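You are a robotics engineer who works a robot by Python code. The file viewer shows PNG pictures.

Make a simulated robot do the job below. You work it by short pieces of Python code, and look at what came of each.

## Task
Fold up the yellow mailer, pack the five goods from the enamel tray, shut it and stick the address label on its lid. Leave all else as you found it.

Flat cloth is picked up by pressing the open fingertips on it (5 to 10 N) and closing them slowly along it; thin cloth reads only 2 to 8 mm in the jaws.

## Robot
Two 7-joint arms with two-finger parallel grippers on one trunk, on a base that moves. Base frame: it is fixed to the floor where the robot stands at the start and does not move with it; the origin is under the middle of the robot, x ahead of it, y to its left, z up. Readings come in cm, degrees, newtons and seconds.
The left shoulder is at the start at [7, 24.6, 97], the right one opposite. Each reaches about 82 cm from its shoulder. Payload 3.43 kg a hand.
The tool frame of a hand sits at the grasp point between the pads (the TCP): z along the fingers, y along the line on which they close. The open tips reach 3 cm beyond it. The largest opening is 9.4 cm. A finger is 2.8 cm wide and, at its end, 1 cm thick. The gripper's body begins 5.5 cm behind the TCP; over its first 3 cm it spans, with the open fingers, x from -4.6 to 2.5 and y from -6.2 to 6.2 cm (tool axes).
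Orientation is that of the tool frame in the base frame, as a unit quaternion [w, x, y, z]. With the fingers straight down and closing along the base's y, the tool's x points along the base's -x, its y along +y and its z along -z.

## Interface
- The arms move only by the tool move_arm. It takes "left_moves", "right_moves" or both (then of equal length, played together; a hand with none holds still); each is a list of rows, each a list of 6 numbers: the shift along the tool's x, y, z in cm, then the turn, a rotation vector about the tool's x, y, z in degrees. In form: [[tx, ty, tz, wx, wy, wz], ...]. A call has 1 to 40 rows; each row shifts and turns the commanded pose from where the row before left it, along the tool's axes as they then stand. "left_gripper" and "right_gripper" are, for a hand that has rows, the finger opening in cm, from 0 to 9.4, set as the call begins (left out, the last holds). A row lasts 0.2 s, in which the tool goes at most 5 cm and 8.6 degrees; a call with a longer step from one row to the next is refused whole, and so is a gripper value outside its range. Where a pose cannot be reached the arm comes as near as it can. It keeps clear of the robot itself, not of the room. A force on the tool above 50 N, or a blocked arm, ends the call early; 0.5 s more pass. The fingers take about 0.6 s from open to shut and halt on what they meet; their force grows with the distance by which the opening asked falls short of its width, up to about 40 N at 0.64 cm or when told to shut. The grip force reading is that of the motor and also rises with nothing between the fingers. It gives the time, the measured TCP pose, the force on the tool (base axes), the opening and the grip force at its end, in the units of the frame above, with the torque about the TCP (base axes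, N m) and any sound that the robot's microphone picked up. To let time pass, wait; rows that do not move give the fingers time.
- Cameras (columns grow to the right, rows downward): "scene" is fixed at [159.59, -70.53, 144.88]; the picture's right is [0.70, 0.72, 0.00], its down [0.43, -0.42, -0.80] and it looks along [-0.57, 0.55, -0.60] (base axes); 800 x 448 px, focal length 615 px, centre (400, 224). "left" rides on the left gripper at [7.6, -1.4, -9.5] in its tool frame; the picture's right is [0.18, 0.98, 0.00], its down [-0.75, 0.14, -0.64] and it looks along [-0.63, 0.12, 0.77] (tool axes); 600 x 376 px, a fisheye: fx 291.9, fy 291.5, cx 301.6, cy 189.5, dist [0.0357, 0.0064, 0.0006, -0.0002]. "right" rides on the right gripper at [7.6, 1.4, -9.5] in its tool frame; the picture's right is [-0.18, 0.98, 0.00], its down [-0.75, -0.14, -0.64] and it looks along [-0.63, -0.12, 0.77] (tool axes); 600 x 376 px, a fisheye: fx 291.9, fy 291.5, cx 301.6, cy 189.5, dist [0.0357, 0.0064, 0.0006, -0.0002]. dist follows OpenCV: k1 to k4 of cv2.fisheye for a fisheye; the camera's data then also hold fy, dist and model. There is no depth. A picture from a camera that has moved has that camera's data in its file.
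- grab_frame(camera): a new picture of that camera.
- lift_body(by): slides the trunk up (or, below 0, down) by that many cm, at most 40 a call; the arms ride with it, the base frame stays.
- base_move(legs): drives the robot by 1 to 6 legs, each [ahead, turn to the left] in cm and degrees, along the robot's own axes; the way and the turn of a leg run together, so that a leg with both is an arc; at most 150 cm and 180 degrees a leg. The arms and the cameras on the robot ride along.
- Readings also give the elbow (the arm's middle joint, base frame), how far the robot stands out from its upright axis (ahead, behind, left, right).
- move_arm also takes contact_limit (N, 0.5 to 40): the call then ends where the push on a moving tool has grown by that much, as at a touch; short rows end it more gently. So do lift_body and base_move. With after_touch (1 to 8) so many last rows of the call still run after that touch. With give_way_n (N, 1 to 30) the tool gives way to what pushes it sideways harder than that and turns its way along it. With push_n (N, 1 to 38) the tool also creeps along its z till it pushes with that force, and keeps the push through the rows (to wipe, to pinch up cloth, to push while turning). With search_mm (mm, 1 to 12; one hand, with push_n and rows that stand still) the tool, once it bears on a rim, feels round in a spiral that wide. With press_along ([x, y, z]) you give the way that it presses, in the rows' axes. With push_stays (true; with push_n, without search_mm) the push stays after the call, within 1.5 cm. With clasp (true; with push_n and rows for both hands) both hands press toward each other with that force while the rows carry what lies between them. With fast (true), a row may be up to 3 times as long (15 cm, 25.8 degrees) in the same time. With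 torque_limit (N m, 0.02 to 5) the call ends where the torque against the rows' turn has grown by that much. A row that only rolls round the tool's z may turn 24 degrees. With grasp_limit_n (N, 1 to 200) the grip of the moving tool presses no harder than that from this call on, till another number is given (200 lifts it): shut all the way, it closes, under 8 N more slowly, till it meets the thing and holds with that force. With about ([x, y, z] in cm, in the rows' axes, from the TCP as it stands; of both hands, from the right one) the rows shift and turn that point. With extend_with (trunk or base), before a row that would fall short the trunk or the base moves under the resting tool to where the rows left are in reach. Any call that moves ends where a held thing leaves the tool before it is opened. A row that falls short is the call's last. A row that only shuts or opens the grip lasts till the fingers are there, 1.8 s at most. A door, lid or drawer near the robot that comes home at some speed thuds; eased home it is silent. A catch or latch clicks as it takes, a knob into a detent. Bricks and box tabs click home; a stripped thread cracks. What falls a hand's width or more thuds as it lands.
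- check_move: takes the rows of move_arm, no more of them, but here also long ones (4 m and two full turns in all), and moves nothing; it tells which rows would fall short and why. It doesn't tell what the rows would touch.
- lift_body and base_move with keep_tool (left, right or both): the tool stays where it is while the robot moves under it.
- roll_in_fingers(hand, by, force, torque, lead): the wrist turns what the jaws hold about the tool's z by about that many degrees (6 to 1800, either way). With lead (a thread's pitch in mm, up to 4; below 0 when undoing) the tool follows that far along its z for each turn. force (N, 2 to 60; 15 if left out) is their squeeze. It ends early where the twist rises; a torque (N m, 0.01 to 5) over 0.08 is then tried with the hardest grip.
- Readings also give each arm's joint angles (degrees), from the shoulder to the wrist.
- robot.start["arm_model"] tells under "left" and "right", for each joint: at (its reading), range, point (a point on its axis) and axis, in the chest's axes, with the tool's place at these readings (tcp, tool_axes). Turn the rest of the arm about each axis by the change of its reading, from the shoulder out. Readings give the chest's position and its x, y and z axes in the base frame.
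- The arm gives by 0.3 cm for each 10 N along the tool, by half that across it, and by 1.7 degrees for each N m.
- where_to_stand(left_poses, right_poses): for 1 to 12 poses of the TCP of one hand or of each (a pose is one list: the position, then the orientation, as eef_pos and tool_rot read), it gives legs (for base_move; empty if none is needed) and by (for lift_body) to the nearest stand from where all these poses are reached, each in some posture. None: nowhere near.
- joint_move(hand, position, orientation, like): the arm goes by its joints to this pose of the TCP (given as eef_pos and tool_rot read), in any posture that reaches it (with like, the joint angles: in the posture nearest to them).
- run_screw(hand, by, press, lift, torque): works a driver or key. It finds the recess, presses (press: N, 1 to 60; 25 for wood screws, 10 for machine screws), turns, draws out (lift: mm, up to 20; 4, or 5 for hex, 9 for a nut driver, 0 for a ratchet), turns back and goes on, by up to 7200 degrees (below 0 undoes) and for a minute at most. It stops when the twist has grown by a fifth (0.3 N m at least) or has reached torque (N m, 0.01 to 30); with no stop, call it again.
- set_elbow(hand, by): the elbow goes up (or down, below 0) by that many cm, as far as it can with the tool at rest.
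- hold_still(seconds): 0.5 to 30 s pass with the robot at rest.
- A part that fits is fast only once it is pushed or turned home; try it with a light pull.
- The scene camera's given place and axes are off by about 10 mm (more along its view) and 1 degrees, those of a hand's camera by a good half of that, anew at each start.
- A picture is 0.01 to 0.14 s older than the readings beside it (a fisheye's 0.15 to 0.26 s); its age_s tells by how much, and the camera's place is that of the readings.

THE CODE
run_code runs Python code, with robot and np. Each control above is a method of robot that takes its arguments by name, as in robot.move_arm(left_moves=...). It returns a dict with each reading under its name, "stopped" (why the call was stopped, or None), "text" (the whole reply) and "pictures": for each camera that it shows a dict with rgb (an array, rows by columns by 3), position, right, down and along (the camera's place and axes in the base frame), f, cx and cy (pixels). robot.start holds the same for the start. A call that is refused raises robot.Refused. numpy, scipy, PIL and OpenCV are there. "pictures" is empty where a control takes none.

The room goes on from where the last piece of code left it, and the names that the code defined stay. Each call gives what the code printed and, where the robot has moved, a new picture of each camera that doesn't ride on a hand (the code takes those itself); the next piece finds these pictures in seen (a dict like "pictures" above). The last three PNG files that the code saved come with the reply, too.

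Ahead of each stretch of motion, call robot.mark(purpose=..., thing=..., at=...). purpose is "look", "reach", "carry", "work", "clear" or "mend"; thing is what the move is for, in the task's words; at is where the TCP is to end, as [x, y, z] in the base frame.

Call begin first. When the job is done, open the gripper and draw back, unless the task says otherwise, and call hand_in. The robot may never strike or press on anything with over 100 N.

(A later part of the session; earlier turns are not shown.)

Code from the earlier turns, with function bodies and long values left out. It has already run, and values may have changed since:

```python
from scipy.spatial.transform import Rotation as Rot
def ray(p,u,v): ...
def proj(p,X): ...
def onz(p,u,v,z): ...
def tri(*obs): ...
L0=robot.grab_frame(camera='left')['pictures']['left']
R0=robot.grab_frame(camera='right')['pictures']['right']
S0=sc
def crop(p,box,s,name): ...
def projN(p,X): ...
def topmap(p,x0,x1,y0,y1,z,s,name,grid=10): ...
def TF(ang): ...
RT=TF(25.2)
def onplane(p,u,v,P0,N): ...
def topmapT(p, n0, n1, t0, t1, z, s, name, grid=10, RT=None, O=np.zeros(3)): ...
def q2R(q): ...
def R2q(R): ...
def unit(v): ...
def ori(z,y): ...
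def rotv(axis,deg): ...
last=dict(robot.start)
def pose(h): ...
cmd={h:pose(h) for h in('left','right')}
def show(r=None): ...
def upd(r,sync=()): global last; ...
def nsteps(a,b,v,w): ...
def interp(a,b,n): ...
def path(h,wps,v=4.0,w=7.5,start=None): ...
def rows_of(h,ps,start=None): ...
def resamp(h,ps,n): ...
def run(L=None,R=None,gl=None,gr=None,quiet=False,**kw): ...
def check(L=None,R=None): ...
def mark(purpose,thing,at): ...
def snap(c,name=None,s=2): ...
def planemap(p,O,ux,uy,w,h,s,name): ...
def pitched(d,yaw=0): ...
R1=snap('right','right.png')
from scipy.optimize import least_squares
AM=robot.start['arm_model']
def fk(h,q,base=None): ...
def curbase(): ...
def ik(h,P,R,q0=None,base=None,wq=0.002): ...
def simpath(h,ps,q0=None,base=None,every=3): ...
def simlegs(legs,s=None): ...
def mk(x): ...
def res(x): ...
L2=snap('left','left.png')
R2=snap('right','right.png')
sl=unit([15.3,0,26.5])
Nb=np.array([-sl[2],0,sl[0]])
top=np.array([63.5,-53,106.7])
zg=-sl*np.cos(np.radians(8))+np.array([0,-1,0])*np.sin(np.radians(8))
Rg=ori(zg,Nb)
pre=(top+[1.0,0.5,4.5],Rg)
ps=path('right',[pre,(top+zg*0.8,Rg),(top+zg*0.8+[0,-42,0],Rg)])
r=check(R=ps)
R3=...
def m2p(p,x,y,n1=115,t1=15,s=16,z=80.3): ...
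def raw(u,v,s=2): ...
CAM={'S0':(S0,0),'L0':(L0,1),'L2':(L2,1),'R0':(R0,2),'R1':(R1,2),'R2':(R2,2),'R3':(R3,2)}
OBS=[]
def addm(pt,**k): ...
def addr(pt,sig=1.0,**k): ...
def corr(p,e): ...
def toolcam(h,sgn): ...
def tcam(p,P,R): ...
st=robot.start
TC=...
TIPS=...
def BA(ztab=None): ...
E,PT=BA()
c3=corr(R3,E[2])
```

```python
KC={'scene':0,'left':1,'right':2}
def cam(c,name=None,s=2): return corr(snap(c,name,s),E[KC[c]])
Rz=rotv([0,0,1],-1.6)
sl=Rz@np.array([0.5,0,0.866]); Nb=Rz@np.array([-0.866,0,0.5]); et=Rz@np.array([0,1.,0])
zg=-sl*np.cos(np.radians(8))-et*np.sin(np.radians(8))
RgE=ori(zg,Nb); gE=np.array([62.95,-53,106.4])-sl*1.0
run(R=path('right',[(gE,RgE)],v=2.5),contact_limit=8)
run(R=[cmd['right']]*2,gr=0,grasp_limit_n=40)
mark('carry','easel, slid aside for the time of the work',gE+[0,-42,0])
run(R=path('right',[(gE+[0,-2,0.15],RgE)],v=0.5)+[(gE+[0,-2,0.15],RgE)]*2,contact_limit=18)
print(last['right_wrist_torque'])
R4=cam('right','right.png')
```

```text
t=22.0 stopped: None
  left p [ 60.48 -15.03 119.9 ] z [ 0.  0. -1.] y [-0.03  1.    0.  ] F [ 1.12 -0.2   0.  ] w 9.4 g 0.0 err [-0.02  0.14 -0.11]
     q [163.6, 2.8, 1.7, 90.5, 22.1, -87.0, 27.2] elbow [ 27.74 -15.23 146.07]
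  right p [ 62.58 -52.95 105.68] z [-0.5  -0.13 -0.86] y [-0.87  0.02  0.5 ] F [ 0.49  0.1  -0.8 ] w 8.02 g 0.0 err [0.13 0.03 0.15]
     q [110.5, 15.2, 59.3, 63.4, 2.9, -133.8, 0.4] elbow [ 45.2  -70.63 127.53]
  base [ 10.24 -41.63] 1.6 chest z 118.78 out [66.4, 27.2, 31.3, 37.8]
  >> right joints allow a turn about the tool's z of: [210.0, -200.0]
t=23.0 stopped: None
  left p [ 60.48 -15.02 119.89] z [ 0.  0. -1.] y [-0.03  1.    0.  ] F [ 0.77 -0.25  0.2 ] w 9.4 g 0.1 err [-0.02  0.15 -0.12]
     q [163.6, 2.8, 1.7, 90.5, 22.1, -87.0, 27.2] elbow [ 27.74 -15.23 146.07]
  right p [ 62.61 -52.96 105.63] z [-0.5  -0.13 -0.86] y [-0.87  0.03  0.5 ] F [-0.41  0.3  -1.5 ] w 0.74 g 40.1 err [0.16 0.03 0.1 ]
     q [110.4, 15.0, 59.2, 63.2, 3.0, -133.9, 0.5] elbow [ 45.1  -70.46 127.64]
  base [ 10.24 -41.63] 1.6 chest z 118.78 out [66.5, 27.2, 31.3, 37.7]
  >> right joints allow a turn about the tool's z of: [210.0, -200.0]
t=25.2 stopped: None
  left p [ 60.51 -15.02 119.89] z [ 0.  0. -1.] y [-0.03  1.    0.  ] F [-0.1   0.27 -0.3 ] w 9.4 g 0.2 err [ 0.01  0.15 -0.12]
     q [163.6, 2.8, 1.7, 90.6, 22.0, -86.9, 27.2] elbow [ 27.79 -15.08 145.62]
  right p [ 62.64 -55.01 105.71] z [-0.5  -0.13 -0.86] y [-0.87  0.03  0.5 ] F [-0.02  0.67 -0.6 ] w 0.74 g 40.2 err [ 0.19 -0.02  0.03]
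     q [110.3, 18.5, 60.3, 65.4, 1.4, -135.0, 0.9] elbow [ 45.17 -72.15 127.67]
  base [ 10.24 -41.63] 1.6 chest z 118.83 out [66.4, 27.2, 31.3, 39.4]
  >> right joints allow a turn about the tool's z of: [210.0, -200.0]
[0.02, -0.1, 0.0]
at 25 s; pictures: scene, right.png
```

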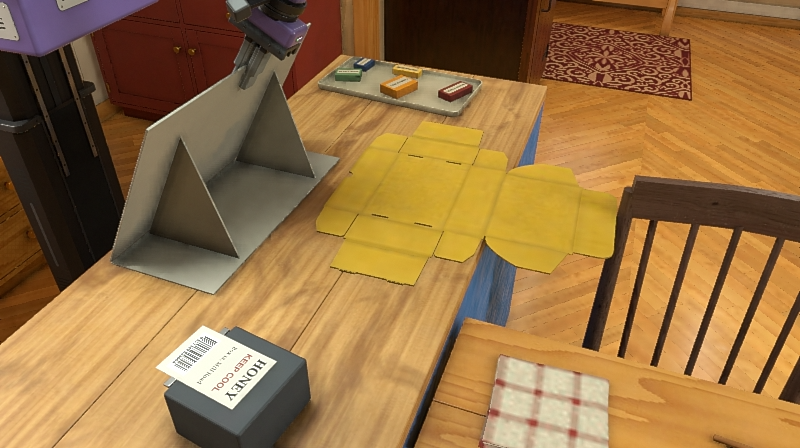

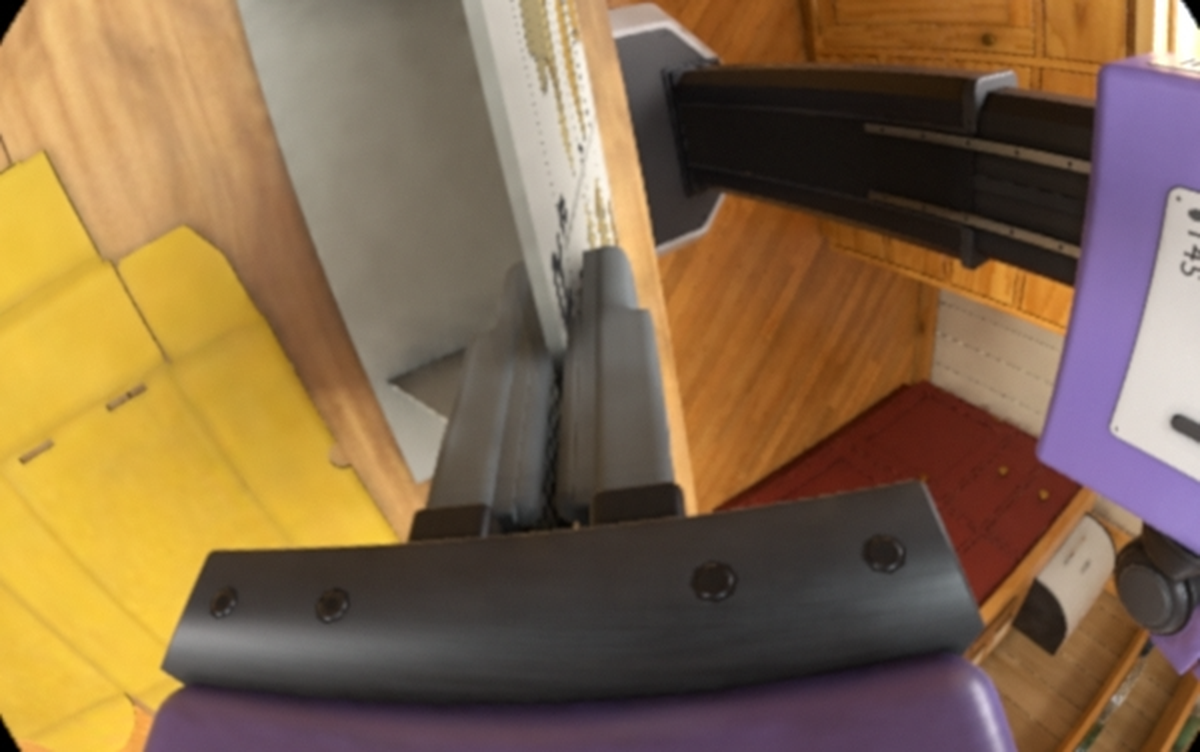

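```python
print('hearth',onz(R0,20,140,0)@RT, 'table right end',[onz(corr(R1,E[2]),*raw(u,v),80)@RT for u,v in ((41,226),(190,275))])
pk=gE+[0,-42,0]
ps=path('right',[(gE+[0,-5,1.0],RgE),(pk+[0,3,1.0],RgE),(pk+[0,0,0.5],RgE,2)],v=3.5)
r=check(R=ps)
if 'every row' in r['text']:
    run(R=ps)
    run(R=path('right',[(pk+[0,0,-0.1],RgE)],v=0.3),contact_limit=4)
    R5=cam('right','right.png')
```

```text
hearth [ -30.34 -194.5     0.  ] table right end [array([  45.58, -109.41,   80.  ]), array([  66.29, -110.25,   80.  ])]
every row is in reach
t=28.2 stopped: None
  left p [ 60.6  -15.13 119.8 ] z [ 0.  0. -1.] y [-0.03  1.    0.  ] F [ 0.78 -0.7  -0.2 ] w 9.4 g 0.0 err [ 0.11  0.04 -0.21]
     q [163.5, 2.8, 1.7, 90.7, 21.9, -86.7, 27.1] elbow [ 27.63 -15.12 145.76]
  right p [ 62.58 -95.04 106.13] z [-0.49 -0.12 -0.86] y [-0.87  0.02  0.5 ] F [ 0.47  1.   -3.1 ] w 0.74 g 39.8 err [ 0.13 -0.05  0.1 ]
     q [110.7, 46.2, 48.2, 42.6, -15.2, -145.5, -43.2] elbow [ 39.67 -84.89 124.53]
  base [ 10.24 -41.63] 1.6 chest z 118.95 out [66.6, 27.2, 31.2, 63.9]
  >> right joints allow a turn about the tool's z of: [250.0, -140.0]
t=29.4 stopped: stopped in row 2 (right hand): the force on the tool changed by as much as was asked; the commanded pose now lies on the row's line, as far along as the tool got
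  left p [ 60.59 -15.13 119.8 ] z [ 0.  0. -1.] y [-0.03  1.    0.  ] F [ 0.12  0.72 -0.3 ] w 9.4 g 0.0 err [ 0.09  0.05 -0.21]
     q [163.5, 2.8, 1.7, 90.7, 22.0, -86.7, 27.1] elbow [ 27.63 -15.12 145.76]
  right p [ 62.7  -95.18 105.83] z [-0.5  -0.13 -0.86] y [-0.87  0.03  0.5 ] F [ 0.2  0.9 -3.5] w 0.74 g 39.7 err [0. 0. 0.]
     q [110.1, 45.8, 48.2, 41.9, -15.2, -145.2, -43.7] elbow [ 39.64 -84.56 124.26]
  base [ 10.24 -41.63] 1.6 chest z 118.95 out [66.7, 27.2, 31.2, 63.9]
  >> right joints allow a turn about the tool's z of: [250.0, -140.0]
  >> stopped in row 2 (right hand): the force on the tool changed by as much as was asked; the commanded pose now lies on the row's line, as far along as the tool got
at 29 s; pictures: scene, right.png
```

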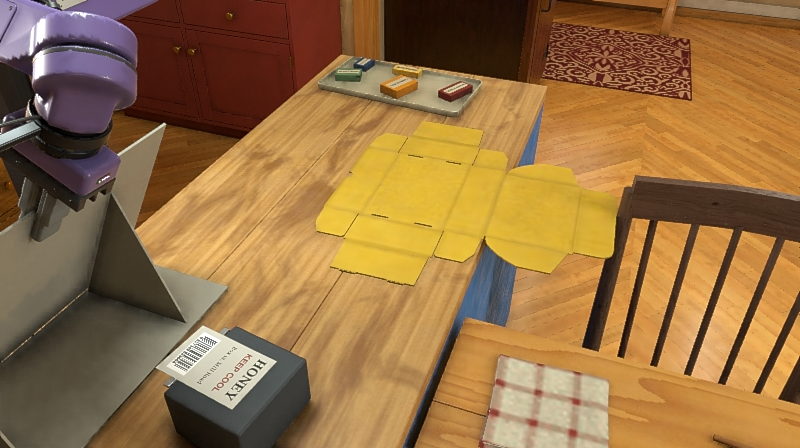

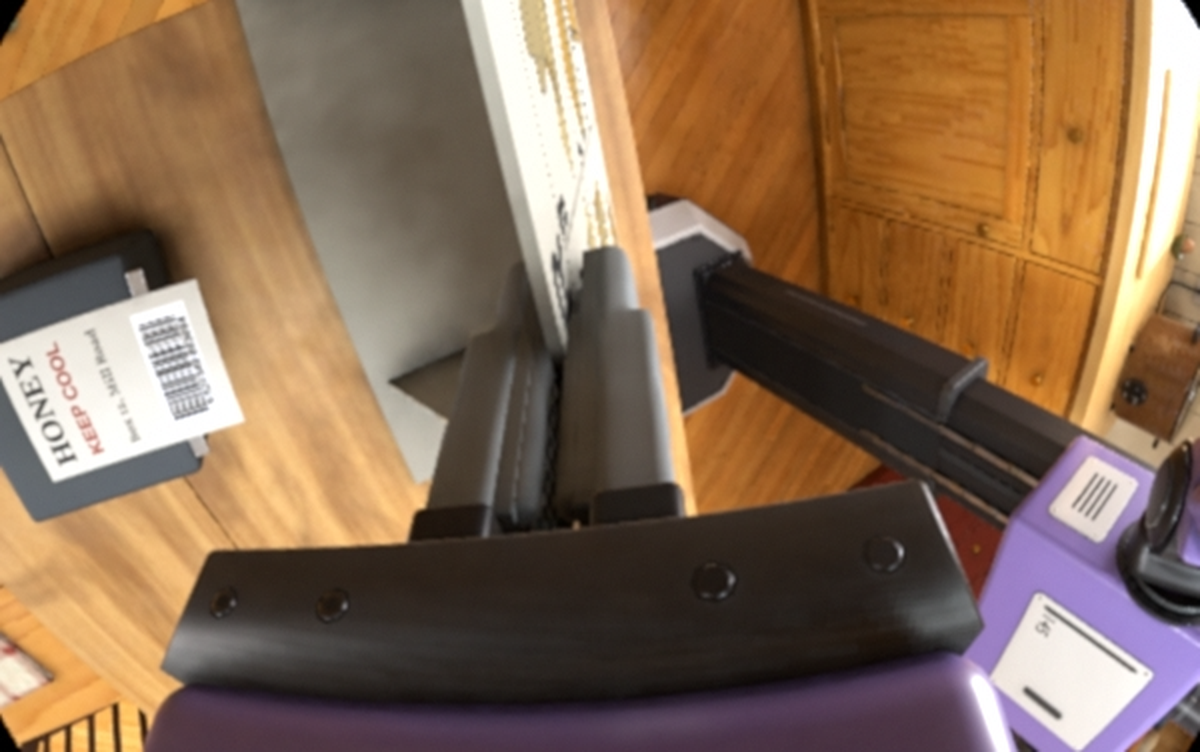

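```python
S1=corr(seen['scene'],E[0]); crop(S1,(0,0,200,260),5,'a.png')
Rp=ori([1,0,0],[0,0,-1])
for dn in (0,4,8):
  for tt in (-43,-49):
    print(dn,tt)
    ps=[(pk+sl*6,RgE),(np.array([45,-62,108.]),ori([0.3,0,-1],[-1,0,0])),(np.array([35+dn,tt,88.]),ori([1,0,-0.4],[0,0,-1])),(np.array([32+dn,tt,80.]),Rp),(np.array([41.6+dn,tt,80.]),Rp),(np.array([41.6+dn,tt,79.2]),rotv([0,1,0],-14)@Rp)]
    check(R=ps)
```

```text
0 -43
right hand would fall short: row 1, 2, 3, 4, 5, 6 (row 1: the arm is stretched; short by 0.9 cm and 0.0 degrees; another posture of the arm reaches the last pose; with extend_with the robot looks for a place from which the rows are in reach)
0 -49
right hand would fall short: row 1, 2, 3, 4, 5, 6 (row 1: the arm is stretched; short by 0.9 cm and 0.0 degrees; another posture of the arm reaches the last pose; with extend_with the robot looks for a place from which the rows are in reach)
4 -43
right hand would fall short: row 1, 2, 3, 4, 5, 6 (row 1: the arm is stretched; short by 0.9 cm and 0.0 degrees; another posture of the arm reaches the last pose; with extend_with the robot looks for a place from which the rows are in reach)
4 -49
right hand would fall short: row 1, 2, 3, 4, 5, 6 (row 1: the arm is stretched; short by 0.9 cm and 0.0 degrees; another posture of the arm reaches the last pose; with extend_with the robot looks for a place from which the rows are in reach)
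8 -43
right hand would fall short: row 1, 2, 3, 4, 5, 6 (row 1: the arm is stretched; short by 0.9 cm and 0.0 degrees; another posture of the arm reaches the last pose; with extend_with the robot looks for a place from which the rows are in reach)
8 -49
right hand would fall short: row 1, 2, 3, 4, 5, 6 (row 1: the arm is stretched; short by 0.9 cm and 0.0 degrees; another posture of the arm reaches the last pose; with extend_with the robot looks for a place from which the rows are in reach)
at 29 s; pictures: scene, a.png
```

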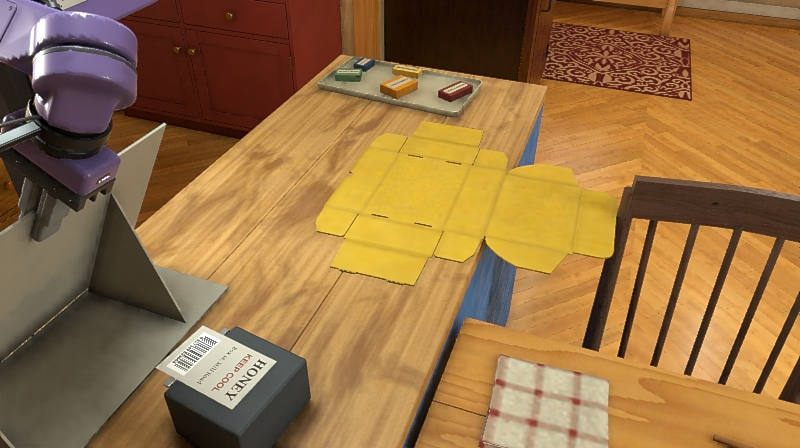

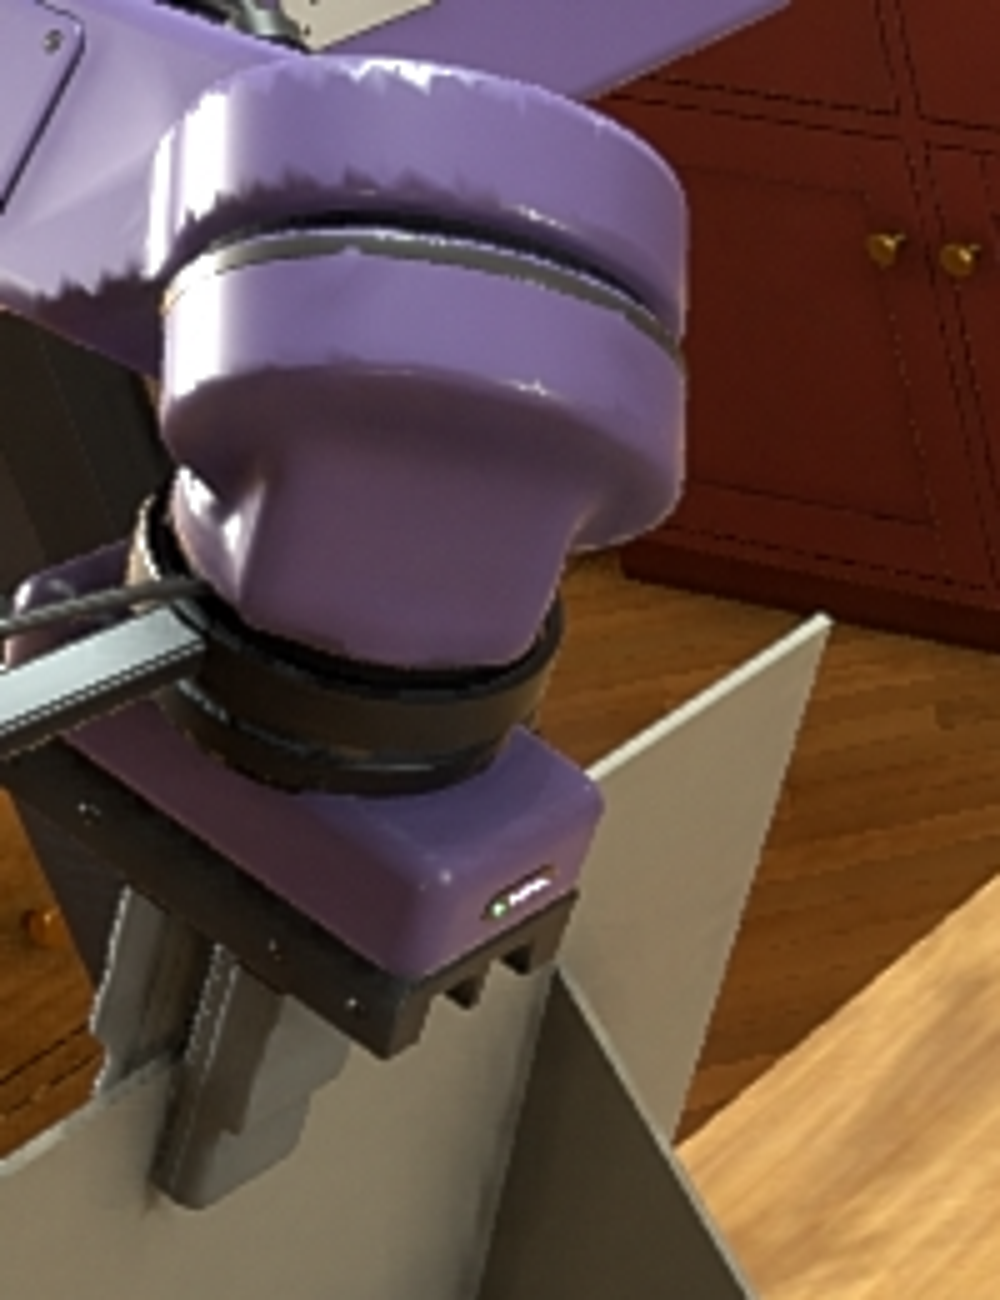

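```python
import io,contextlib
def chk(L=None,R=None):
    a={}
    if L: a['left_moves']=rows_of('left',L)
    if R: a['right_moves']=rows_of('right',R)
    return robot.check_move(**a)['text']
for dn in (0,4,8):
  for tt in (-43,-49):
    ps=[(pk+[2,4,5.5],RgE),(np.array([50,-68,114.]),ori([0.1,0,-1],[-1,0,0])),(np.array([45,-60,100.]),ori([1,0,-1],[-1,0,0])),(np.array([35+dn,tt,88.]),ori([1,0,-0.4],[0,0,-1])),(np.array([32+dn,tt,80.]),Rp),(np.array([41.6+dn,tt,80.]),Rp),(np.array([41.6+dn,tt,79.2]),rotv([0,1,0],-14)@Rp)]
    print(dn,tt,chk(R=ps))
ps=path('right',[(pk+[2,4,5.5],RgE),(np.array([50,-68,114.]),ori([0.1,0,-1],[-1,0,0])),(np.array([45,-60,100.]),ori([1,0,-1],[-1,0,0])),(np.array([35+8,tt,88.]),ori([1,0,-0.4],[0,0,-1])),(np.array([32+8,tt,80.]),Rp),(np.array([41.6+8,tt,80.]),Rp),(np.array([41.6+8,tt,79.2]),rotv([0,1,0],-14)@Rp)])
simpath('right',ps,base=(10,-41.6,1.6,110));
```

```text
0 -43 right hand would fall short: row 3, 4, 5, 6, 7 (row 3: joint 4 at its end (1 is at the shoulder); short by 11.1 cm and 26.0 degrees; another posture of the arm reaches the last pose; with extend_with the robot looks for a place from which the rows are in reach)
0 -49 right hand would fall short: row 3, 4, 5, 6, 7 (row 3: joint 4 at its end (1 is at the shoulder); short by 11.1 cm and 26.0 degrees; another posture of the arm reaches the last pose; with extend_with the robot looks for a place from which the rows are in reach)
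4 -43 right hand would fall short: row 3, 4, 5, 6, 7 (row 3: joint 4 at its end (1 is at the shoulder); short by 11.1 cm and 26.0 degrees; another posture of the arm reaches the last pose; with extend_with the robot looks for a place from which the rows are in reach)
4 -49 right hand would fall short: row 3, 4, 5, 6, 7 (row 3: joint 4 at its end (1 is at the shoulder); short by 11.1 cm and 26.0 degrees; another posture of the arm reaches the last pose; with extend_with the robot looks for a place from which the rows are in reach)
8 -43 right hand would fall short: row 3, 4, 5, 6, 7 (row 3: joint 4 at its end (1 is at the shoulder); short by 11.1 cm and 26.0 degrees; another posture of the arm reaches the last pose; with extend_with the robot looks for a place from which the rows are in reach)
8 -49 right hand would fall short: row 3, 4, 5, 6, 7 (row 3: joint 4 at its end (1 is at the shoulder); short by 11.1 cm and 26.0 degrees; another posture of the arm reaches the last pose; with extend_with the robot looks for a place from which the rows are in reach)
right 0 [ 63.58 -93.08 108.43] e0.04 [ 119.   27.    5.   23.   38. -164.  -43.] elb [ 42. -78. 120.]
right 1 [ 64.45 -90.99 111.03] e0.52 [ 119.   17.  -31.   22.   72. -164.  -49.] elb [ 43. -75. 121.]
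right 3 [ 60.32 -84.42 111.88] e0.00 [ 140.   -4.  -41.   67.   53. -120.  -83.] elb [ 38. -65. 131.]
right 6 [ 54.13 -74.57 113.15] e0.00 [164. -23. -35. 100.  54. -99. -94.] elb [ 27. -56. 136.]
right 7 [ 52.06 -71.28 113.58] e1.50 [170. -23. -29. 105.  54. -98. -91.] elb [ 25. -56. 136.]
right 8 [ 50. -68. 114.] e4.67 [ 170.  -23.  -28.  104.   60. -103.  -88.] elb [ 25. -56. 136.]
right 9 [ 49.17 -66.67 111.67] e6.60 [170. -23. -27. 109.  61. -96. -94.] elb [ 25. -56. 136.]
right 10 [ 48.33 -65.33 109.33] e8.33 [ 170.  -23.  -26.  115.   64.  -87. -103.] elb [ 25. -56. 136.]
right 11 [ 47.5 -64.  107. ] e9.76 [ 170.  -23.  -25.  123.   71.  -77. -118.] elb [ 25. -56. 136.]
right 12 [ 46.67 -62.67 104.67] e10.56 [ 170.  -23.  -27.  139.   94.  -68. -151.] elb [ 25. -56. 136.]
right 13 [ 45.83 -61.33 102.33] e10.60 [ 170.  -23.  -22.  144.  106.  -62. -165.] elb [ 25. -56. 136.]
right 14 [ 45. -60. 100.] e11.14 [ 170.  -23.  -13.  144.  110.  -52. -170.] elb [ 25. -55. 136.]
right 15 [ 44.6 -57.8  97.6] e11.48 [ 170.  -23.    0.  144.  117.  -36. -172.] elb [ 25. -54. 136.]
right 16 [ 44.2 -55.6  95.2] e11.78 [ 170.  -23.   11.  144.  121.  -23. -172.] elb [ 25. -54. 136.]
right 17 [ 43.8 -53.4  92.8] e5.64 [ 159.  -23.   53.  144.   56.   74. -126.] elb [ 28. -52. 133.]
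right 18 [ 43.4 -51.2  90.4] e3.51 [ 140.  -23.   50.  144.   31.  102. -128.] elb [ 35. -52. 129.]
right 19 [ 43. -49.  88.] e0.99 [ 130.  -23.   46.  144.   13.  118. -133.] elb [ 39. -52. 125.]
right 21 [ 41.   -49.    82.67] e1.75 [ 104.  -23.   33.  136.  -36.  164. -167.] elb [ 43. -53. 114.]
right 22 [ 40. -49.  80.] e4.33 [  98.  -23.   29.  132.  -39.  164. -168.] elb [ 44. -53. 111.]
right 23 [ 43.2 -49.   80. ] e2.84 [  98.  -23.   26.  128.  -42.  164. -168.] elb [ 44. -53. 111.]
right 24 [ 46.4 -49.   80. ] e1.34 [  98.  -23.   23.  124.  -44.  164. -169.] elb [ 44. -53. 111.]
right 26 [ 49.6 -49.   79.6] e1.69 [  96.  -23.   19.  117.  -47.  164. -169.] elb [ 44. -53. 110.]
right 27 [ 49.6 -49.   79.2] e3.53 [  95.  -23.   17.  114.  -48.  164. -170.] elb [ 44. -53. 109.]
at 29 s; pictures: scene
```

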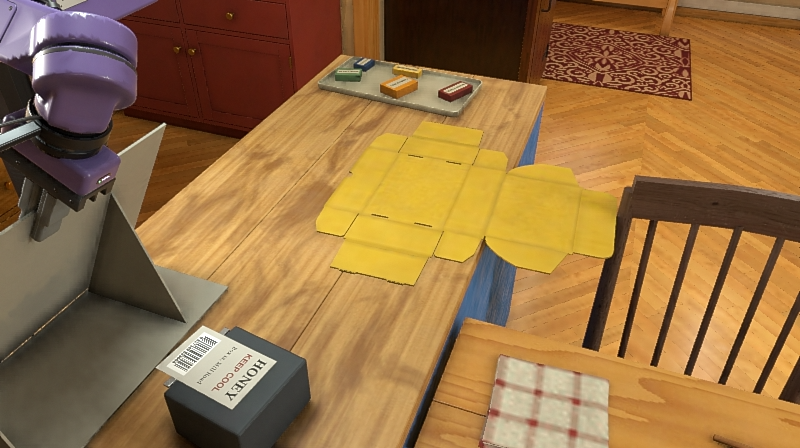

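```python
def rotN(ax,th):
    ax=unit(ax); K=np.array([[0,-ax[2],ax[1]],[ax[2],0,-ax[0]],[-ax[1],ax[0],0]]); th=np.asarray(th)[...,None,None]
    return np.eye(3)+np.sin(th)*K+(1-np.cos(th))*(K@K)
def sp1(ax,p,q):
    p=p-(p@ax)[...,None]*ax; q=q-(q@ax)[...,None]*ax
    return np.arctan2(np.cross(p,q)@ax,(p*q).sum(-1))
def dav(a,b,c,R):
    # R=Ra Rb Rc ; returns two solutions (N,3) rad, nan if none
    v=R@c; d=v@a
    A=a@c-(a@b)*(b@c); B=a@np.cross(b,c); C=d-(a@b)*(b@c)
    with np.errstate(invalid='ignore'): dl=np.arccos(C/np.hypot(A,B))
    out=[]
    for s in(1,-1):
        t2=np.arctan2(B,A)+s*dl; Rb=rotN(b,t2); t1=sp1(a,Rb@c,v)
        Rc=np.swapaxes(rotN(a,t1)@Rb,-1,-2)@R; e=unit(np.cross(c,b)); t3=sp1(c,np.broadcast_to(e,v.shape),Rc@e)
        out.append(np.stack([t1,t2,t3],-1))
    return out
PSI=np.radians(np.arange(-180,180,4.))
def allik(h,P,R,base=None):
    m=AM[h]; ax=[unit(a) for a in m['axis']]; pt=np.array(m['point']); at=np.array(m['at']); rg=np.array(m['range'])
    n,t,hd,z=base or curbase(); B=TF(hd); P=B.T@(np.array(P)-[n,t,z]); R=B.T@R
    T0=np.array(m['tool_axes']).T; Rtot=R@T0.T
    S=pt[1]; W=P+Rtot@(pt[5]-np.array(m['tcp'])); D=np.linalg.norm(W-S)
    q4=np.arange(rg[3,0],rg[3,1]+.01,0.25); Ws=(rotN(ax[3],np.radians(q4-at[3]))@(pt[5]-pt[3]))+pt[3]-S; ds=np.linalg.norm(Ws,axis=1)
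    k=np.argmax(ds)
    if D>ds[k] or D<ds[-1]: return None
    q4=np.interp(-D,-ds[k:],q4[k:]); R4=rotN(ax[3],np.radians(q4-at[3])); w0=unit(R4@(pt[5]-pt[3])+pt[3]-S); w=unit(W-S)
    e0=pt[3]-S; e0=unit(e0-w0*(e0@w0)); up=np.array([0,0,1.]); e1=unit(up-w*(up@w))
    R0=np.stack([w,e1,np.cross(w,e1)],1)@np.stack([w0,e0,np.cross(w0,e0)],1).T
    R123=rotN(w*(1 if h=='right' else -1),PSI)@R0
    R567=np.swapaxes(R123@R4,1,2)@Rtot
    sols=[]
    for s in dav(*ax[:3],R123):
        for wv in dav(*ax[4:],R567):
            q=np.degrees(np.c_[s,np.zeros(len(PSI)),wv])+at; q[:,3]=q4
            mid=rg.mean(1); q=(q-mid+180)%360-180+mid; sols.append(q)
    q=np.array(sols); mg=np.minimum(q-rg[:,0],rg[:,1]-q); mg[...,3]=99; mg=np.nan_to_num(mg.min(-1),nan=-99)
    elb=(R123@(pt[3]-S)+S)@B.T+[n,t,z]
    return q,mg,elb
def ranges(ok):
    d=np.degrees(PSI); out=[]; i=0
    while i<len(ok):
        if ok[i]:
            j=i
            while j+1<len(ok) and ok[j+1]: j+=1
            out.append('%d..%d'%(round(d[i]),round(d[j]))); i=j
        i+=1
    return ','.join(out)
def feas(h,P,R,base=None,m=6,lab=''):
    r=allik(h,P,R,base)
    if r is None: print(lab,'out of reach'); return
    q,mg,elb=r; s=''
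    for b in range(4):
        if (mg[b]>m).any(): 
            k=np.argmax(mg[b]); s+=' | b%d psi %s q%s'%(b,ranges(mg[b]>m),np.round(q[b,k]).astype(int).tolist())
    print(lab,s)
feas('right',*pose('right')); print(last['right_joint angles']); feas('left',*pose('left'))
for base in [(10,-41.6,1.6,110),(0,-41.6,1.6,110)]:
  print(base)
  for th in (-14,0,30,60,90,115):
    Ry=rotv([0,1,0],th); c=np.array([45,-45,80.2])
    feas('right',c+Ry@[-3.5,0,0],Ry@Rp,base,lab=th)
```

```text
| b2 psi -40..72 q[118, 25, -13, 41, 119, 121, 23] | b3 psi -116..72 q[117, 22, -20, 41, 28, -120, -77]
[110.1, 45.8, 48.2, 41.9, -15.2, -145.2, -43.7]
  | b1 psi 56..84 q[-50, 132, -111, 91, -21, -123, 83] | b2 psi 0..16,100..100 q[103, 49, 105, 91, 36, 152, 161] | b3 psi -20..100 q[130, 48, 69, 91, -21, -123, 83]
(10, -41.6, 1.6, 110)
-14  | b2 psi -180..-180,-140..-140,132..176 q[26, 27, 73, 109, -132, 133, 141] | b3 psi -180..-136,140..176 q[3, 29, 97, 109, 115, -105, 44]
0  | b2 psi -180..-156,132..176 q[25, 30, 77, 119, -117, 128, 139] | b3 psi -180..-128,148..176 q[-4, 30, 103, 119, 121, -96, 30]
30  | b2 psi -180..-120,48..64,84..176 q[10, 30, 100, 136, -85, 119, 123] | b3 psi -180..-120,48..136 q[95, 0, 47, 136, -97, -142, 114]
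60  | b2 psi -180..-148,16..64,96..176 q[61, 31, 88, 138, -17, 132, 143] | b3 psi -180..-176,16..176 q[87, 26, 70, 138, -98, -112, 64]
90  | b2 psi 8..44,52..132 q[61, 31, 103, 123, 23, 125, 134] | b3 psi 4..132 q[78, 33, 88, 123, -69, -107, 36]
115  | b2 psi 20..128 q[73, 29, 93, 103, 60, 116, 128] | b3 psi 4..128 q[76, 29, 89, 103, -42, -112, 23]
(0, -41.6, 1.6, 110)
-14  | b2 psi 96..148 q[49, 22, 64, 102, -111, 137, 150] | b3 psi -180..-164,120..176 q[13, 27, 102, 102, 121, -96, 43]
0  | b2 psi -180..-164,84..176 q[61, 22, 58, 113, -92, 141, 149] | b3 psi -180..-160,84..96,132..176 q[3, 26, 113, 113, 127, -83, 24]
30  | b2 psi -180..-160,28..56,92..176 q[25, 30, 106, 127, -62, 110, 130] | b3 psi -176..-160,28..124 q[90, 18, 54, 127, -125, -118, 78]
60  | b2 psi 8..44,84..172 q[50, 30, 106, 123, -15, 123, 127] | b3 psi 8..172 q[76, 32, 84, 123, -104, -106, 40]
90  | b2 psi 8..140 q[71, 28, 99, 103, 36, 114, 127] | b3 psi 4..140 q[78, 29, 91, 103, -67, -106, 20]
115  | b2 psi 12..128 q[78, 20, 92, 78, 59, 121, 109] | b3 psi 4..128 q[78, 20, 92, 78, -38, -121, 12]
at 29 s; pictures: none, as the robot has not moved
```

```python
for h,tt in (('left',-38),):
 for base in [(4,-41.6,1.6,110),(0,-41.6,1.6,102)]:
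  print(h,base)
  for th in (-14,0,15,30,60,90,115):
    Ry=rotv([0,1,0],th); c=np.array([45,tt,80.2])
    feas(h,c+Ry@[-3.5,0,0],Ry@ori([1,0,0],[0,0,1]),base,lab=th)
for h,tt,yaw in (('right',-48,25),('right',-60,0),('right',-48,-20)):
 for base in [(2,-41.6,1.6,104)]:
  print(h,base,tt,yaw)
  for th in (-14,0,15,30,60,90,115):
    Ry=rotv([0,1,0],th)@rotv([0,0,1],yaw); c=np.array([45,tt,80.2])
    feas(h,c+Ry@[-3.5,0,0],Ry@Rp,base,lab=th)
```

```text
left (4, -41.6, 1.6, 110)
-14  | b2 psi -152..-152,104..160 q[45, 21, 63, 104, -117, 138, 146] | b3 psi -180..-152,124..176 q[9, 26, 100, 104, 116, -95, 41]
0  | b2 psi -180..-164,100..176 q[50, 23, 64, 115, -100, 136, 145] | b3 psi -180..-148,100..100,136..176 q[2, 27, 107, 115, 125, -86, 25]
15  | b2 psi -180..-140,48..48,76..176 q[3, 26, 110, 124, -86, 90, 138] | b3 psi -180..-140,48..108,152..176 q[-8, 22, 119, 124, 137, -79, 2]
30  | b2 psi -180..-136,36..60,88..176 q[24, 29, 101, 130, -68, 114, 128] | b3 psi -176..-136,36..128 q[88, 14, 54, 130, -121, -126, 83]
60  | b2 psi -180..-164,12..48,88..176 q[55, 29, 98, 127, -14, 124, 133] | b3 psi -180..-176,12..176 q[77, 29, 81, 127, -103, -109, 45]
90  | b2 psi 8..136 q[67, 26, 101, 109, 30, 119, 128] | b3 psi 8..136 q[78, 27, 89, 109, -68, -106, 24]
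115  | b2 psi 16..128 q[77, 20, 90, 86, 61, 118, 115] | b3 psi 8..128 q[77, 20, 90, 86, -39, -118, 15]
left (0, -41.6, 1.6, 102)
-14  | b2 psi 92..176 q[56, 25, 67, 116, -106, 134, 143] | b3 psi -180..-160,120..176 q[12, 27, 107, 116, 121, -87, 26]
0  | b2 psi -180..-148,80..176 q[43, 30, 83, 125, -90, 118, 140] | b3 psi -180..-148,40..48,80..96,136..176 q[2, 23, 117, 125, 132, -79, 6]
15  | b2 psi -180..-140,28..44,76..176 q[32, 29, 100, 131, -74, 114, 128] | b3 psi -180..-140,28..112,164..176 q[102, 8, 51, 131, -116, -133, 94]
30  | b2 psi -180..-152,16..52,80..176 q[35, 25, 108, 133, -60, 125, 115] | b3 psi -160..-152,16..140 q[98, 21, 64, 133, -115, -118, 70]
60  | b2 psi 72..140 q[74, 28, 100, 124, 6, 123, 134] | b3 psi 0..140 q[86, 29, 89, 124, -88, -111, 39]
90  | b2 psi 8..124 q[85, 25, 96, 102, 47, 117, 126] | b3 psi 0..124 q[92, 25, 89, 102, -53, -108, 20]
115  | b2 psi 8..116 q[90, 16, 87, 77, 69, 125, 107] | b3 psi 4..116 q[90, 16, 87, 77, -24, -125, 14]
right (2, -41.6, 1.6, 104) -48 25
-14  | b0 psi 148..152 q[163, 138, -42, 126, -117, 40, -166] | b1 psi 148..152 q[163, 138, -42, 126, 84, -40, 35] | b2 psi 44..52,148..148 q[94, 14, 21, 126, -107, 152, 162] | b3 psi 72..148 q[25, 56, 94, 126, 114, -72, 41]
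0  | b1 psi 148..152 q[159, 139, -37, 136, 118, -33, 4] | b2 psi 12..16 q[112, -15, 13, 136, -68, 150, -161] | b3 psi 12..40,84..148 q[13, 58, 110, 136, 129, -60, 25]
15  | b0 psi 148..152 q[160, 139, -34, 143, -40, 43, 134] | b2 psi 8..60,116..144 q[120, 5, 19, 143, -49, 113, -144] | b3 psi 8..32 q[123, -7, 18, 143, -147, -116, 122]
30 out of reach
60  | b1 psi 60..68 q[-55, 131, -137, 140, -119, -43, 25] | b2 psi -8..52,80..124 q[49, 59, 117, 140, 26, 79, 140] | b3 psi -8..4,32..124 q[81, 62, 86, 140, -111, -66, 10]
90  | b0 psi 56..64 q[-55, 137, -134, 120, 107, 48, 133] | b1 psi 56..64 q[-55, 137, -134, 120, -48, -48, -22] | b2 psi -12..8,32..128 q[71, 53, 105, 120, 65, 85, 131] | b3 psi -12..128 q[96, 54, 78, 120, -61, -69, -7]
115  | b2 psi -12..-12,36..132 q[100, 42, 70, 99, 107, 83, 117] | b3 psi -12..132 q[91, 44, 80, 99, -30, -89, -9]
right (2, -41.6, 1.6, 104) -60 0
-14  | b1 psi 136..152 q[156, 134, -38, 128, 101, -69, 40] | b2 psi 76..100 q[71, 49, 41, 128, -118, 144, 154] | b3 psi 92..140 q[6, 60, 109, 128, 124, -95, 49]
0  | b0 psi 136..140 q[161, 125, -42, 139, -93, 74, 166] | b1 psi 136..156 q[153, 131, -34, 139, 123, -66, 22] | b2 psi 60..136 q[93, 38, 25, 139, -97, 151, 160] | b3 psi 60..64,104..136 q[-1, 63, 120, 139, 138, -86, 35]
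15 out of reach
30 out of reach
60 out of reach
90  | b0 psi 60..68 q[-53, 130, -133, 122, 81, 80, 129] | b1 psi 60..68 q[-53, 130, -133, 122, -53, -80, -5] | b2 psi 8..124 q[85, 59, 93, 122, 52, 110, 119] | b3 psi -12..124 q[106, 57, 71, 122, -57, -97, 3]
115  | b2 psi 4..108 q[110, 43, 59, 98, 88, 107, 104] | b3 psi -16..108 q[110, 43, 59, 98, -24, -107, -8]
right (2, -41.6, 1.6, 104) -48 -20
-14  | b2 psi -180..-160,132..176 q[16, 21, 101, 108, -128, 126, 137] | b3 psi -180..-148,144..176 q[6, 18, 111, 108, 125, -112, 37]
0  | b2 psi -180..-136,136..176 q[14, 20, 105, 117, -117, 125, 126] | b3 psi -180..-136,152..176 q[0, 15, 116, 117, 131, -106, 20]
15  | b2 psi -180..-140,40..44,140..176 q[12, 17, 111, 124, -107, 128, 110] | b3 psi -180..-140,40..52,168..176 q[-5, 8, 122, 124, 140, -106, 3]
30  | b2 psi -180..-148,28..44,72..76,152..176 q[8, 9, 120, 127, -102, 133, 91] | b3 psi -176..-148,28..76,152..152 q[107, 4, 55, 127, -77, -136, 100]
60  | b2 psi 64..96 q[92, 22, 79, 121, 12, 135, 145] | b3 psi 8..96 q[103, 19, 70, 121, -69, -120, 60]
90  | b2 psi 8..100 q[100, 20, 76, 103, 54, 120, 132] | b3 psi 8..100 q[100, 20, 76, 103, -44, -120, 34]
115  | b2 psi 8..92 q[101, 12, 68, 81, 73, 127, 106] | b3 psi 8..92 q[101, 12, 68, 81, -17, -127, 16]
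at 29 s; pictures: none, as the robot has not moved
```

```python
RL=ori([0.2,-0.81,-0.55],[1,0,0]); print(RL)
for zc in (119,110):
  base=(10.2,-41.6,1.6,zc); print(base)
  feas('right',[82.2,-42.5,83.5],pitched(35),base,lab='drag0')
  feas('right',[60,-42.5,83.5],pitched(25),base,lab='drag1')
  feas('right',[42,-42.5,83],pitched(15),base,lab='seesaw')
  feas('right',[51,-42.5,83.5],pitched(30),base,lab='hold')
  for P in ([68,-20,90],[68,-25,84.5],[77,-25,86],[72,-27,93],[63,-27,97],[55,-27,95]):
    feas('left',P,RL,base,lab=str(P)); 
feas('left',*pose('left'))
```

```text
[[ 0.    0.98  0.2 ]
 [ 0.56  0.17 -0.81]
 [-0.83  0.11 -0.55]]
(10.2, -41.6, 1.6, 119)
drag0  | b2 psi 20..152 q[70, -4, 89, 31, 36, 57, -142] | b3 psi 20..152 q[70, -4, 89, 31, -114, -57, 68]
drag1  | b2 psi 16..152 q[66, 24, 86, 99, 14, 91, -122] | b3 psi 16..168 q[63, 24, 89, 99, -113, -94, 111]
seesaw  | b2 psi -152..-152,28..156 q[57, 27, 83, 123, 2, 112, -116] | b3 psi -180..-168,28..176 q[40, 27, 97, 123, -109, -122, 132]
hold  | b2 psi 24..164 q[55, 27, 87, 116, -11, 108, -121] | b3 psi 24..168 q[59, 27, 84, 116, -120, -106, 129]
[68, -20, 90]  | b2 psi -144..-144,-48..28,68..120 q[62, 53, 101, 77, 119, 60, 73] | b3 psi -144..-144,-48..120 q[83, 52, 68, 77, -5, -53, -90]
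[68, -25, 84.5]  | b2 psi -40..36,68..124 q[55, 45, 103, 72, 117, 54, 74] | b3 psi -40..124 q[73, 44, 75, 72, -10, -46, -93]
[77, -25, 86]  | b2 psi -140..20,64..136 q[64, 23, 103, 34, 116, 72, 59] | b3 psi -140..-108,-64..136 q[68, 23, 90, 34, -12, -70, -85]
[72, -27, 93]  | b2 psi -32..32,68..128 q[67, 42, 100, 71, 115, 58, 82] | b3 psi -32..128 q[81, 42, 78, 71, -16, -52, -78]
[63, -27, 97]  | b2 psi -24..40,68..116 q[69, 60, 97, 101, 114, 48, 97] | b3 psi -24..116 q[94, 58, 66, 101, -21, -39, -74]
[55, -27, 95]  | b2 psi -24..48,68..108 q[67, 71, 92, 118, 113, 38, 101] | b3 psi -24..108 q[89, 70, 68, 118, -37, -32, -68]
(10.2, -41.6, 1.6, 110)
drag0  | b2 psi 12..144 q[78, 4, 92, 48, 32, 70, -144] | b3 psi 12..148 q[78, 4, 92, 48, -109, -70, 75]
drag1  | b2 psi 8..136 q[81, 25, 84, 106, 25, 97, -123] | b3 psi 8..164 q[73, 26, 92, 106, -99, -103, 115]
seesaw  | b2 psi -160..-156,12..136 q[75, 26, 84, 131, 18, 116, -112] | b3 psi -160..-156,12..136 q[119, 9, 55, 131, -83, -66, 140]
hold  | b2 psi -180..-168,12..140 q[73, 27, 86, 124, 3, 114, -119] | b3 psi -180..-176,12..176 q[60, 27, 96, 124, -104, -123, 133]
[68, -20, 90]  | b2 psi -40..28,64..116 q[73, 58, 98, 85, 118, 63, 82] | b3 psi -40..116 q[94, 57, 69, 85, -11, -56, -76]
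[68, -25, 84.5]  | b2 psi -32..32,68..124 q[68, 52, 97, 84, 118, 54, 84] | b3 psi -32..124 q[86, 51, 71, 84, -14, -47, -81]
[77, -25, 86]  | b2 psi -140..-128,-52..20,64..132 q[73, 33, 99, 52, 117, 69, 72] | b3 psi -140..-128,-52..132 q[77, 33, 89, 52, -17, -67, -73]
[72, -27, 93]  | b2 psi -28..28,64..128 q[77, 46, 99, 78, 113, 62, 91] | b3 psi -28..128 q[92, 45, 76, 78, -17, -55, -67]
[63, -27, 97]  | b0 psi 64..64 q[-56, 127, -136, 104, 157, 41, 82] | b1 psi 64..64 q[-56, 127, -136, 104, -2, -41, -77] | b2 psi -24..32,64..116 q[82, 62, 95, 104, 114, 54, 105] | b3 psi -24..116 q[97, 62, 78, 104, -29, -49, -54]
[55, -27, 95]  | b0 psi 72..76 q[-52, 113, -139, 123, 141, 35, 95] | b1 psi 72..76 q[-52, 113, -139, 123, -22, -35, -67] | b2 psi -20..40,64..104 q[86, 75, 86, 123, 114, 45, 109] | b3 psi -20..104 q[100, 74, 72, 123, -38, -42, -51]
  | b1 psi 56..84 q[-50, 132, -111, 91, -21, -123, 83] | b2 psi 0..16,100..100 q[103, 49, 105, 91, 36, 152, 161] | b3 psi -20..100 q[130, 48, 69, 91, -21, -123, 83]
at 29 s; pictures: none, as the robot has not moved
```

```python
def tipTCP(P,R,loc): return np.array(P,float)-R@np.array(loc,float)
Rd=pitched(38,1.9)
dP=tipTCP([82.3,-41.5,80.25],Rd,[1.4,0,3]); print(dP)
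psR=path('right',[(pk+[0.5,7,3],RgE),(np.array([64,-76,113.]),RgE),(np.array([70,-58,104.]),pitched(10,50)),(dP+[-1,0,2.5],Rd)],v=4.5,w=8.3)
psL=path('left',[(np.array([68,-18,92.]),RL)])
print(len(psR),len(psL))
r=check(L=psL,R=psR)
print(chk(R=psR+[(dP,Rd),(dP+[-12,0,0],Rd),(dP+[-24,0,0],pitched(28)),(dP+[-34,0,0],pitched(20)),(dP+[-40,0,-0.7],pitched(18))]))
```

```text
[ 81.56 -41.52  83.48]
19 14
every row is in reach
every row is in reach
at 29 s; pictures: scene
```

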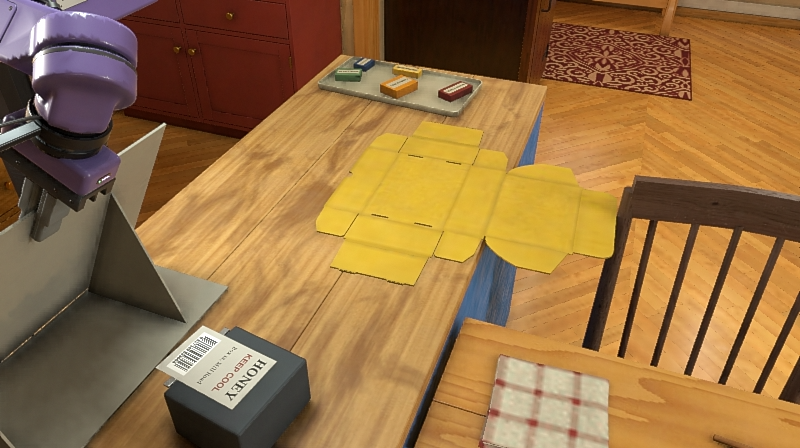

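```python
RL=ori([0.2,-0.81,-0.55],[-1,0,0]); print(RL[:,0])
psL=path('left',[(np.array([68,-18,92.]),RL)])
t1=chk(L=psL+[(np.array(P,float),RL) for P in ([68,-25,84.5],[77,-25,86],[72,-27,93],[63,-27,97],[55,-27,95])]); print(t1)
t2=check(L=psL,R=psR)['text']
if 'every' in t1 and 'every' in t2:
    mark('clear','easel',pk+[1,19,7])
    run(R=[cmd['right']],gr=8.4,quiet=True)
    mark('reach','yellow mailer',dP)
    run(L=psL,R=psR,gl=0)
    L6=cam('left','left.png'); R6=cam('right','right.png')
```

```text
[ 0.   -0.56  0.83]
every row is in reach
every row is in reach
t=35.4 stopped: None
  left p [ 68.06 -17.73  91.85] z [ 0.2  -0.81 -0.55] y [-0.98 -0.17 -0.11] F [ 1.53 -0.28 -0.1 ] w 0.01 g 28.9 err [ 0.06  0.27 -0.15]
     q [113.8, 26.8, 8.3, 77.6, 65.4, -65.0, 56.9] elbow [ 41.42  -3.21 126.98]
  right p [ 80.36 -41.33  86.35] z [ 0.62  0.02 -0.79] y [-0.03  1.    0.  ] F [ 1.55  0.48 -0.3 ] w 8.41 g 0.0 err [-0.2   0.2   0.37]
     q [99.8, -18.3, 14.5, 51.0, -58.5, -27.0, 79.3] elbow [ 45.2  -55.32 120.96]
  base [ 10.24 -41.63] 1.6 chest z 119.14 out [73.0, 27.2, 44.1, 31.5]
  >> left joints allow a turn about the tool's z of: [270.0, -110.0]
  >> right joints allow a turn about the tool's z of: [60.0, -250.0]
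at 35 s; pictures: scene, left.png, right.png
```

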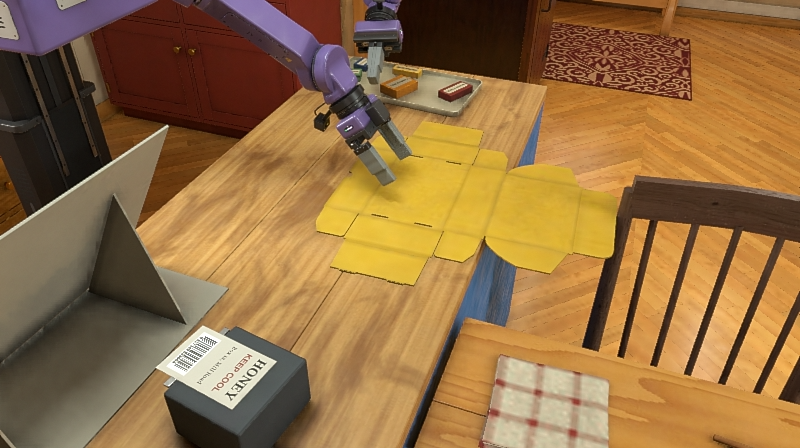

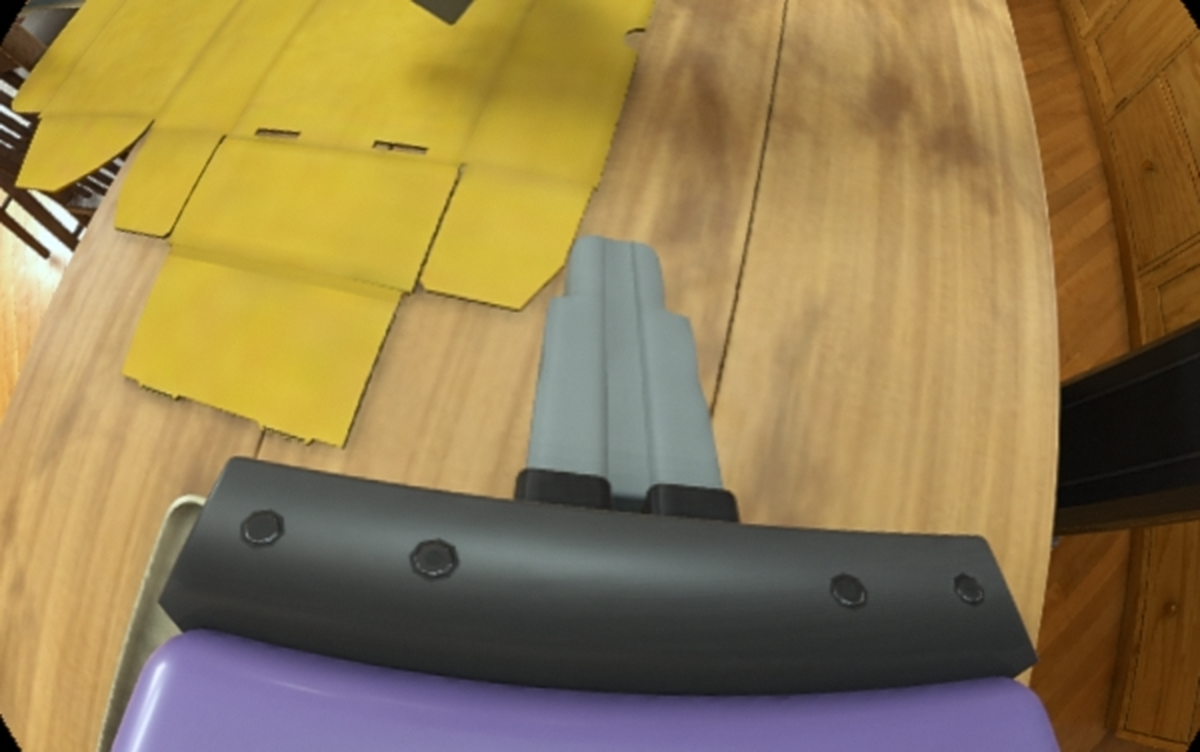

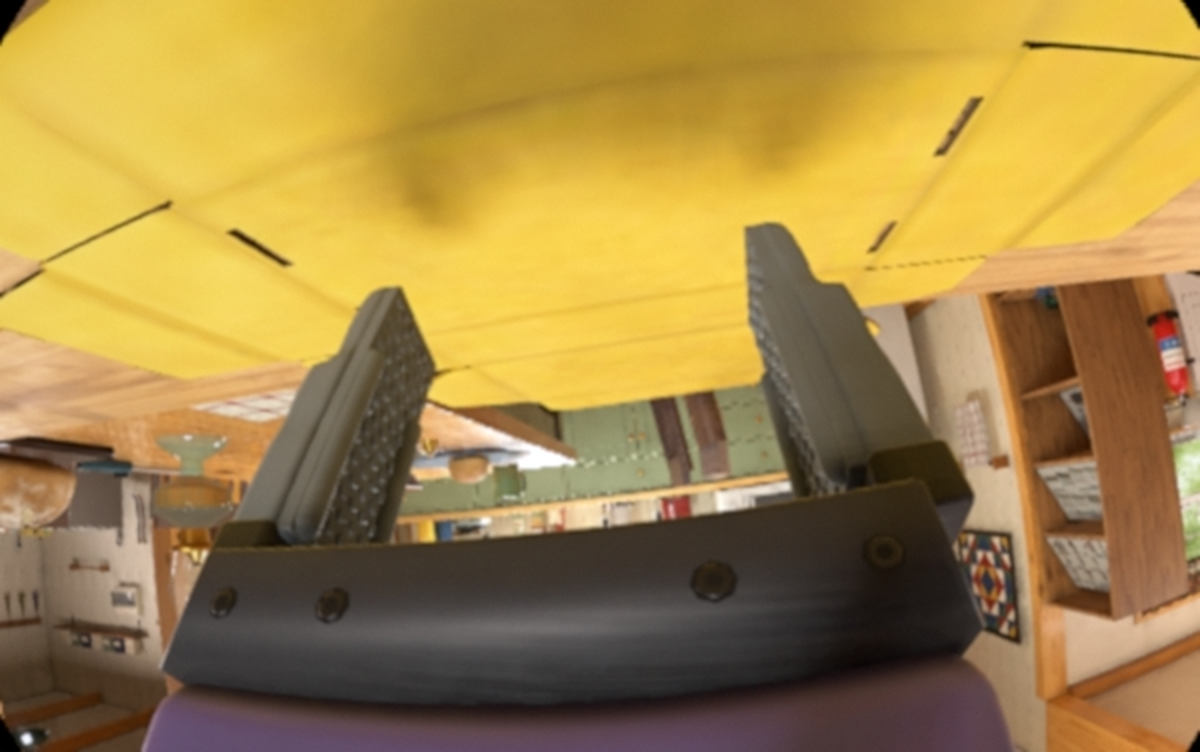

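```python
topmapT(L6,66,116,-48,-10,80.25,26,'a.png',1,RT)
crop(seen['scene'],(290,0,480,200),6,'b.png')
run(R=path('right',[(dP+[0,0,0.8],Rd)],v=2.5),quiet=True)
run(R=path('right',[(dP+[0,0,-0.6],Rd)],v=0.25),contact_limit=4)
P,R=pose('right'); print('tip',P+R@[1.4,0,3],last['right_wrist_torque'])
```

```text
t=38.1 stopped: stopped in row 6 (right hand): the force on the tool changed by as much as was asked; the commanded pose now lies on the row's line, as far along as the tool got
  left p [ 68.02 -17.75  91.88] z [ 0.2  -0.81 -0.55] y [-0.98 -0.17 -0.11] F [-0.13 -0.05  0.4 ] w 0.01 g 29.1 err [ 0.02  0.25 -0.12]
     q [113.8, 26.8, 8.3, 77.6, 65.4, -65.0, 56.9] elbow [ 41.42  -3.21 126.98]
  right p [ 81.33 -41.25  83.42] z [ 0.62  0.02 -0.79] y [-0.03  1.   -0.  ] F [-0.21 -0.68  2.1 ] w 8.4 g 0.2 err [0. 0. 0.]
     q [90.7, -18.0, 15.3, 39.6, -56.9, -29.4, 74.1] elbow [ 45.02 -55.6  116.41]
  base [ 10.24 -41.63] 1.6 chest z 119.13 out [74.0, 27.2, 44.0, 31.5]
  >> right joints allow a turn about the tool's z of: [100.0, -250.0]
  >> stopped in row 6 (right hand): the force on the tool changed by as much as was asked; the commanded pose now lies on the row's line, as far along as the tool got
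tip [ 82.08 -41.23  80.2 ] [-0.02, 0.01, -0.02]
at 38 s; pictures: scene, a.png, b.png
```

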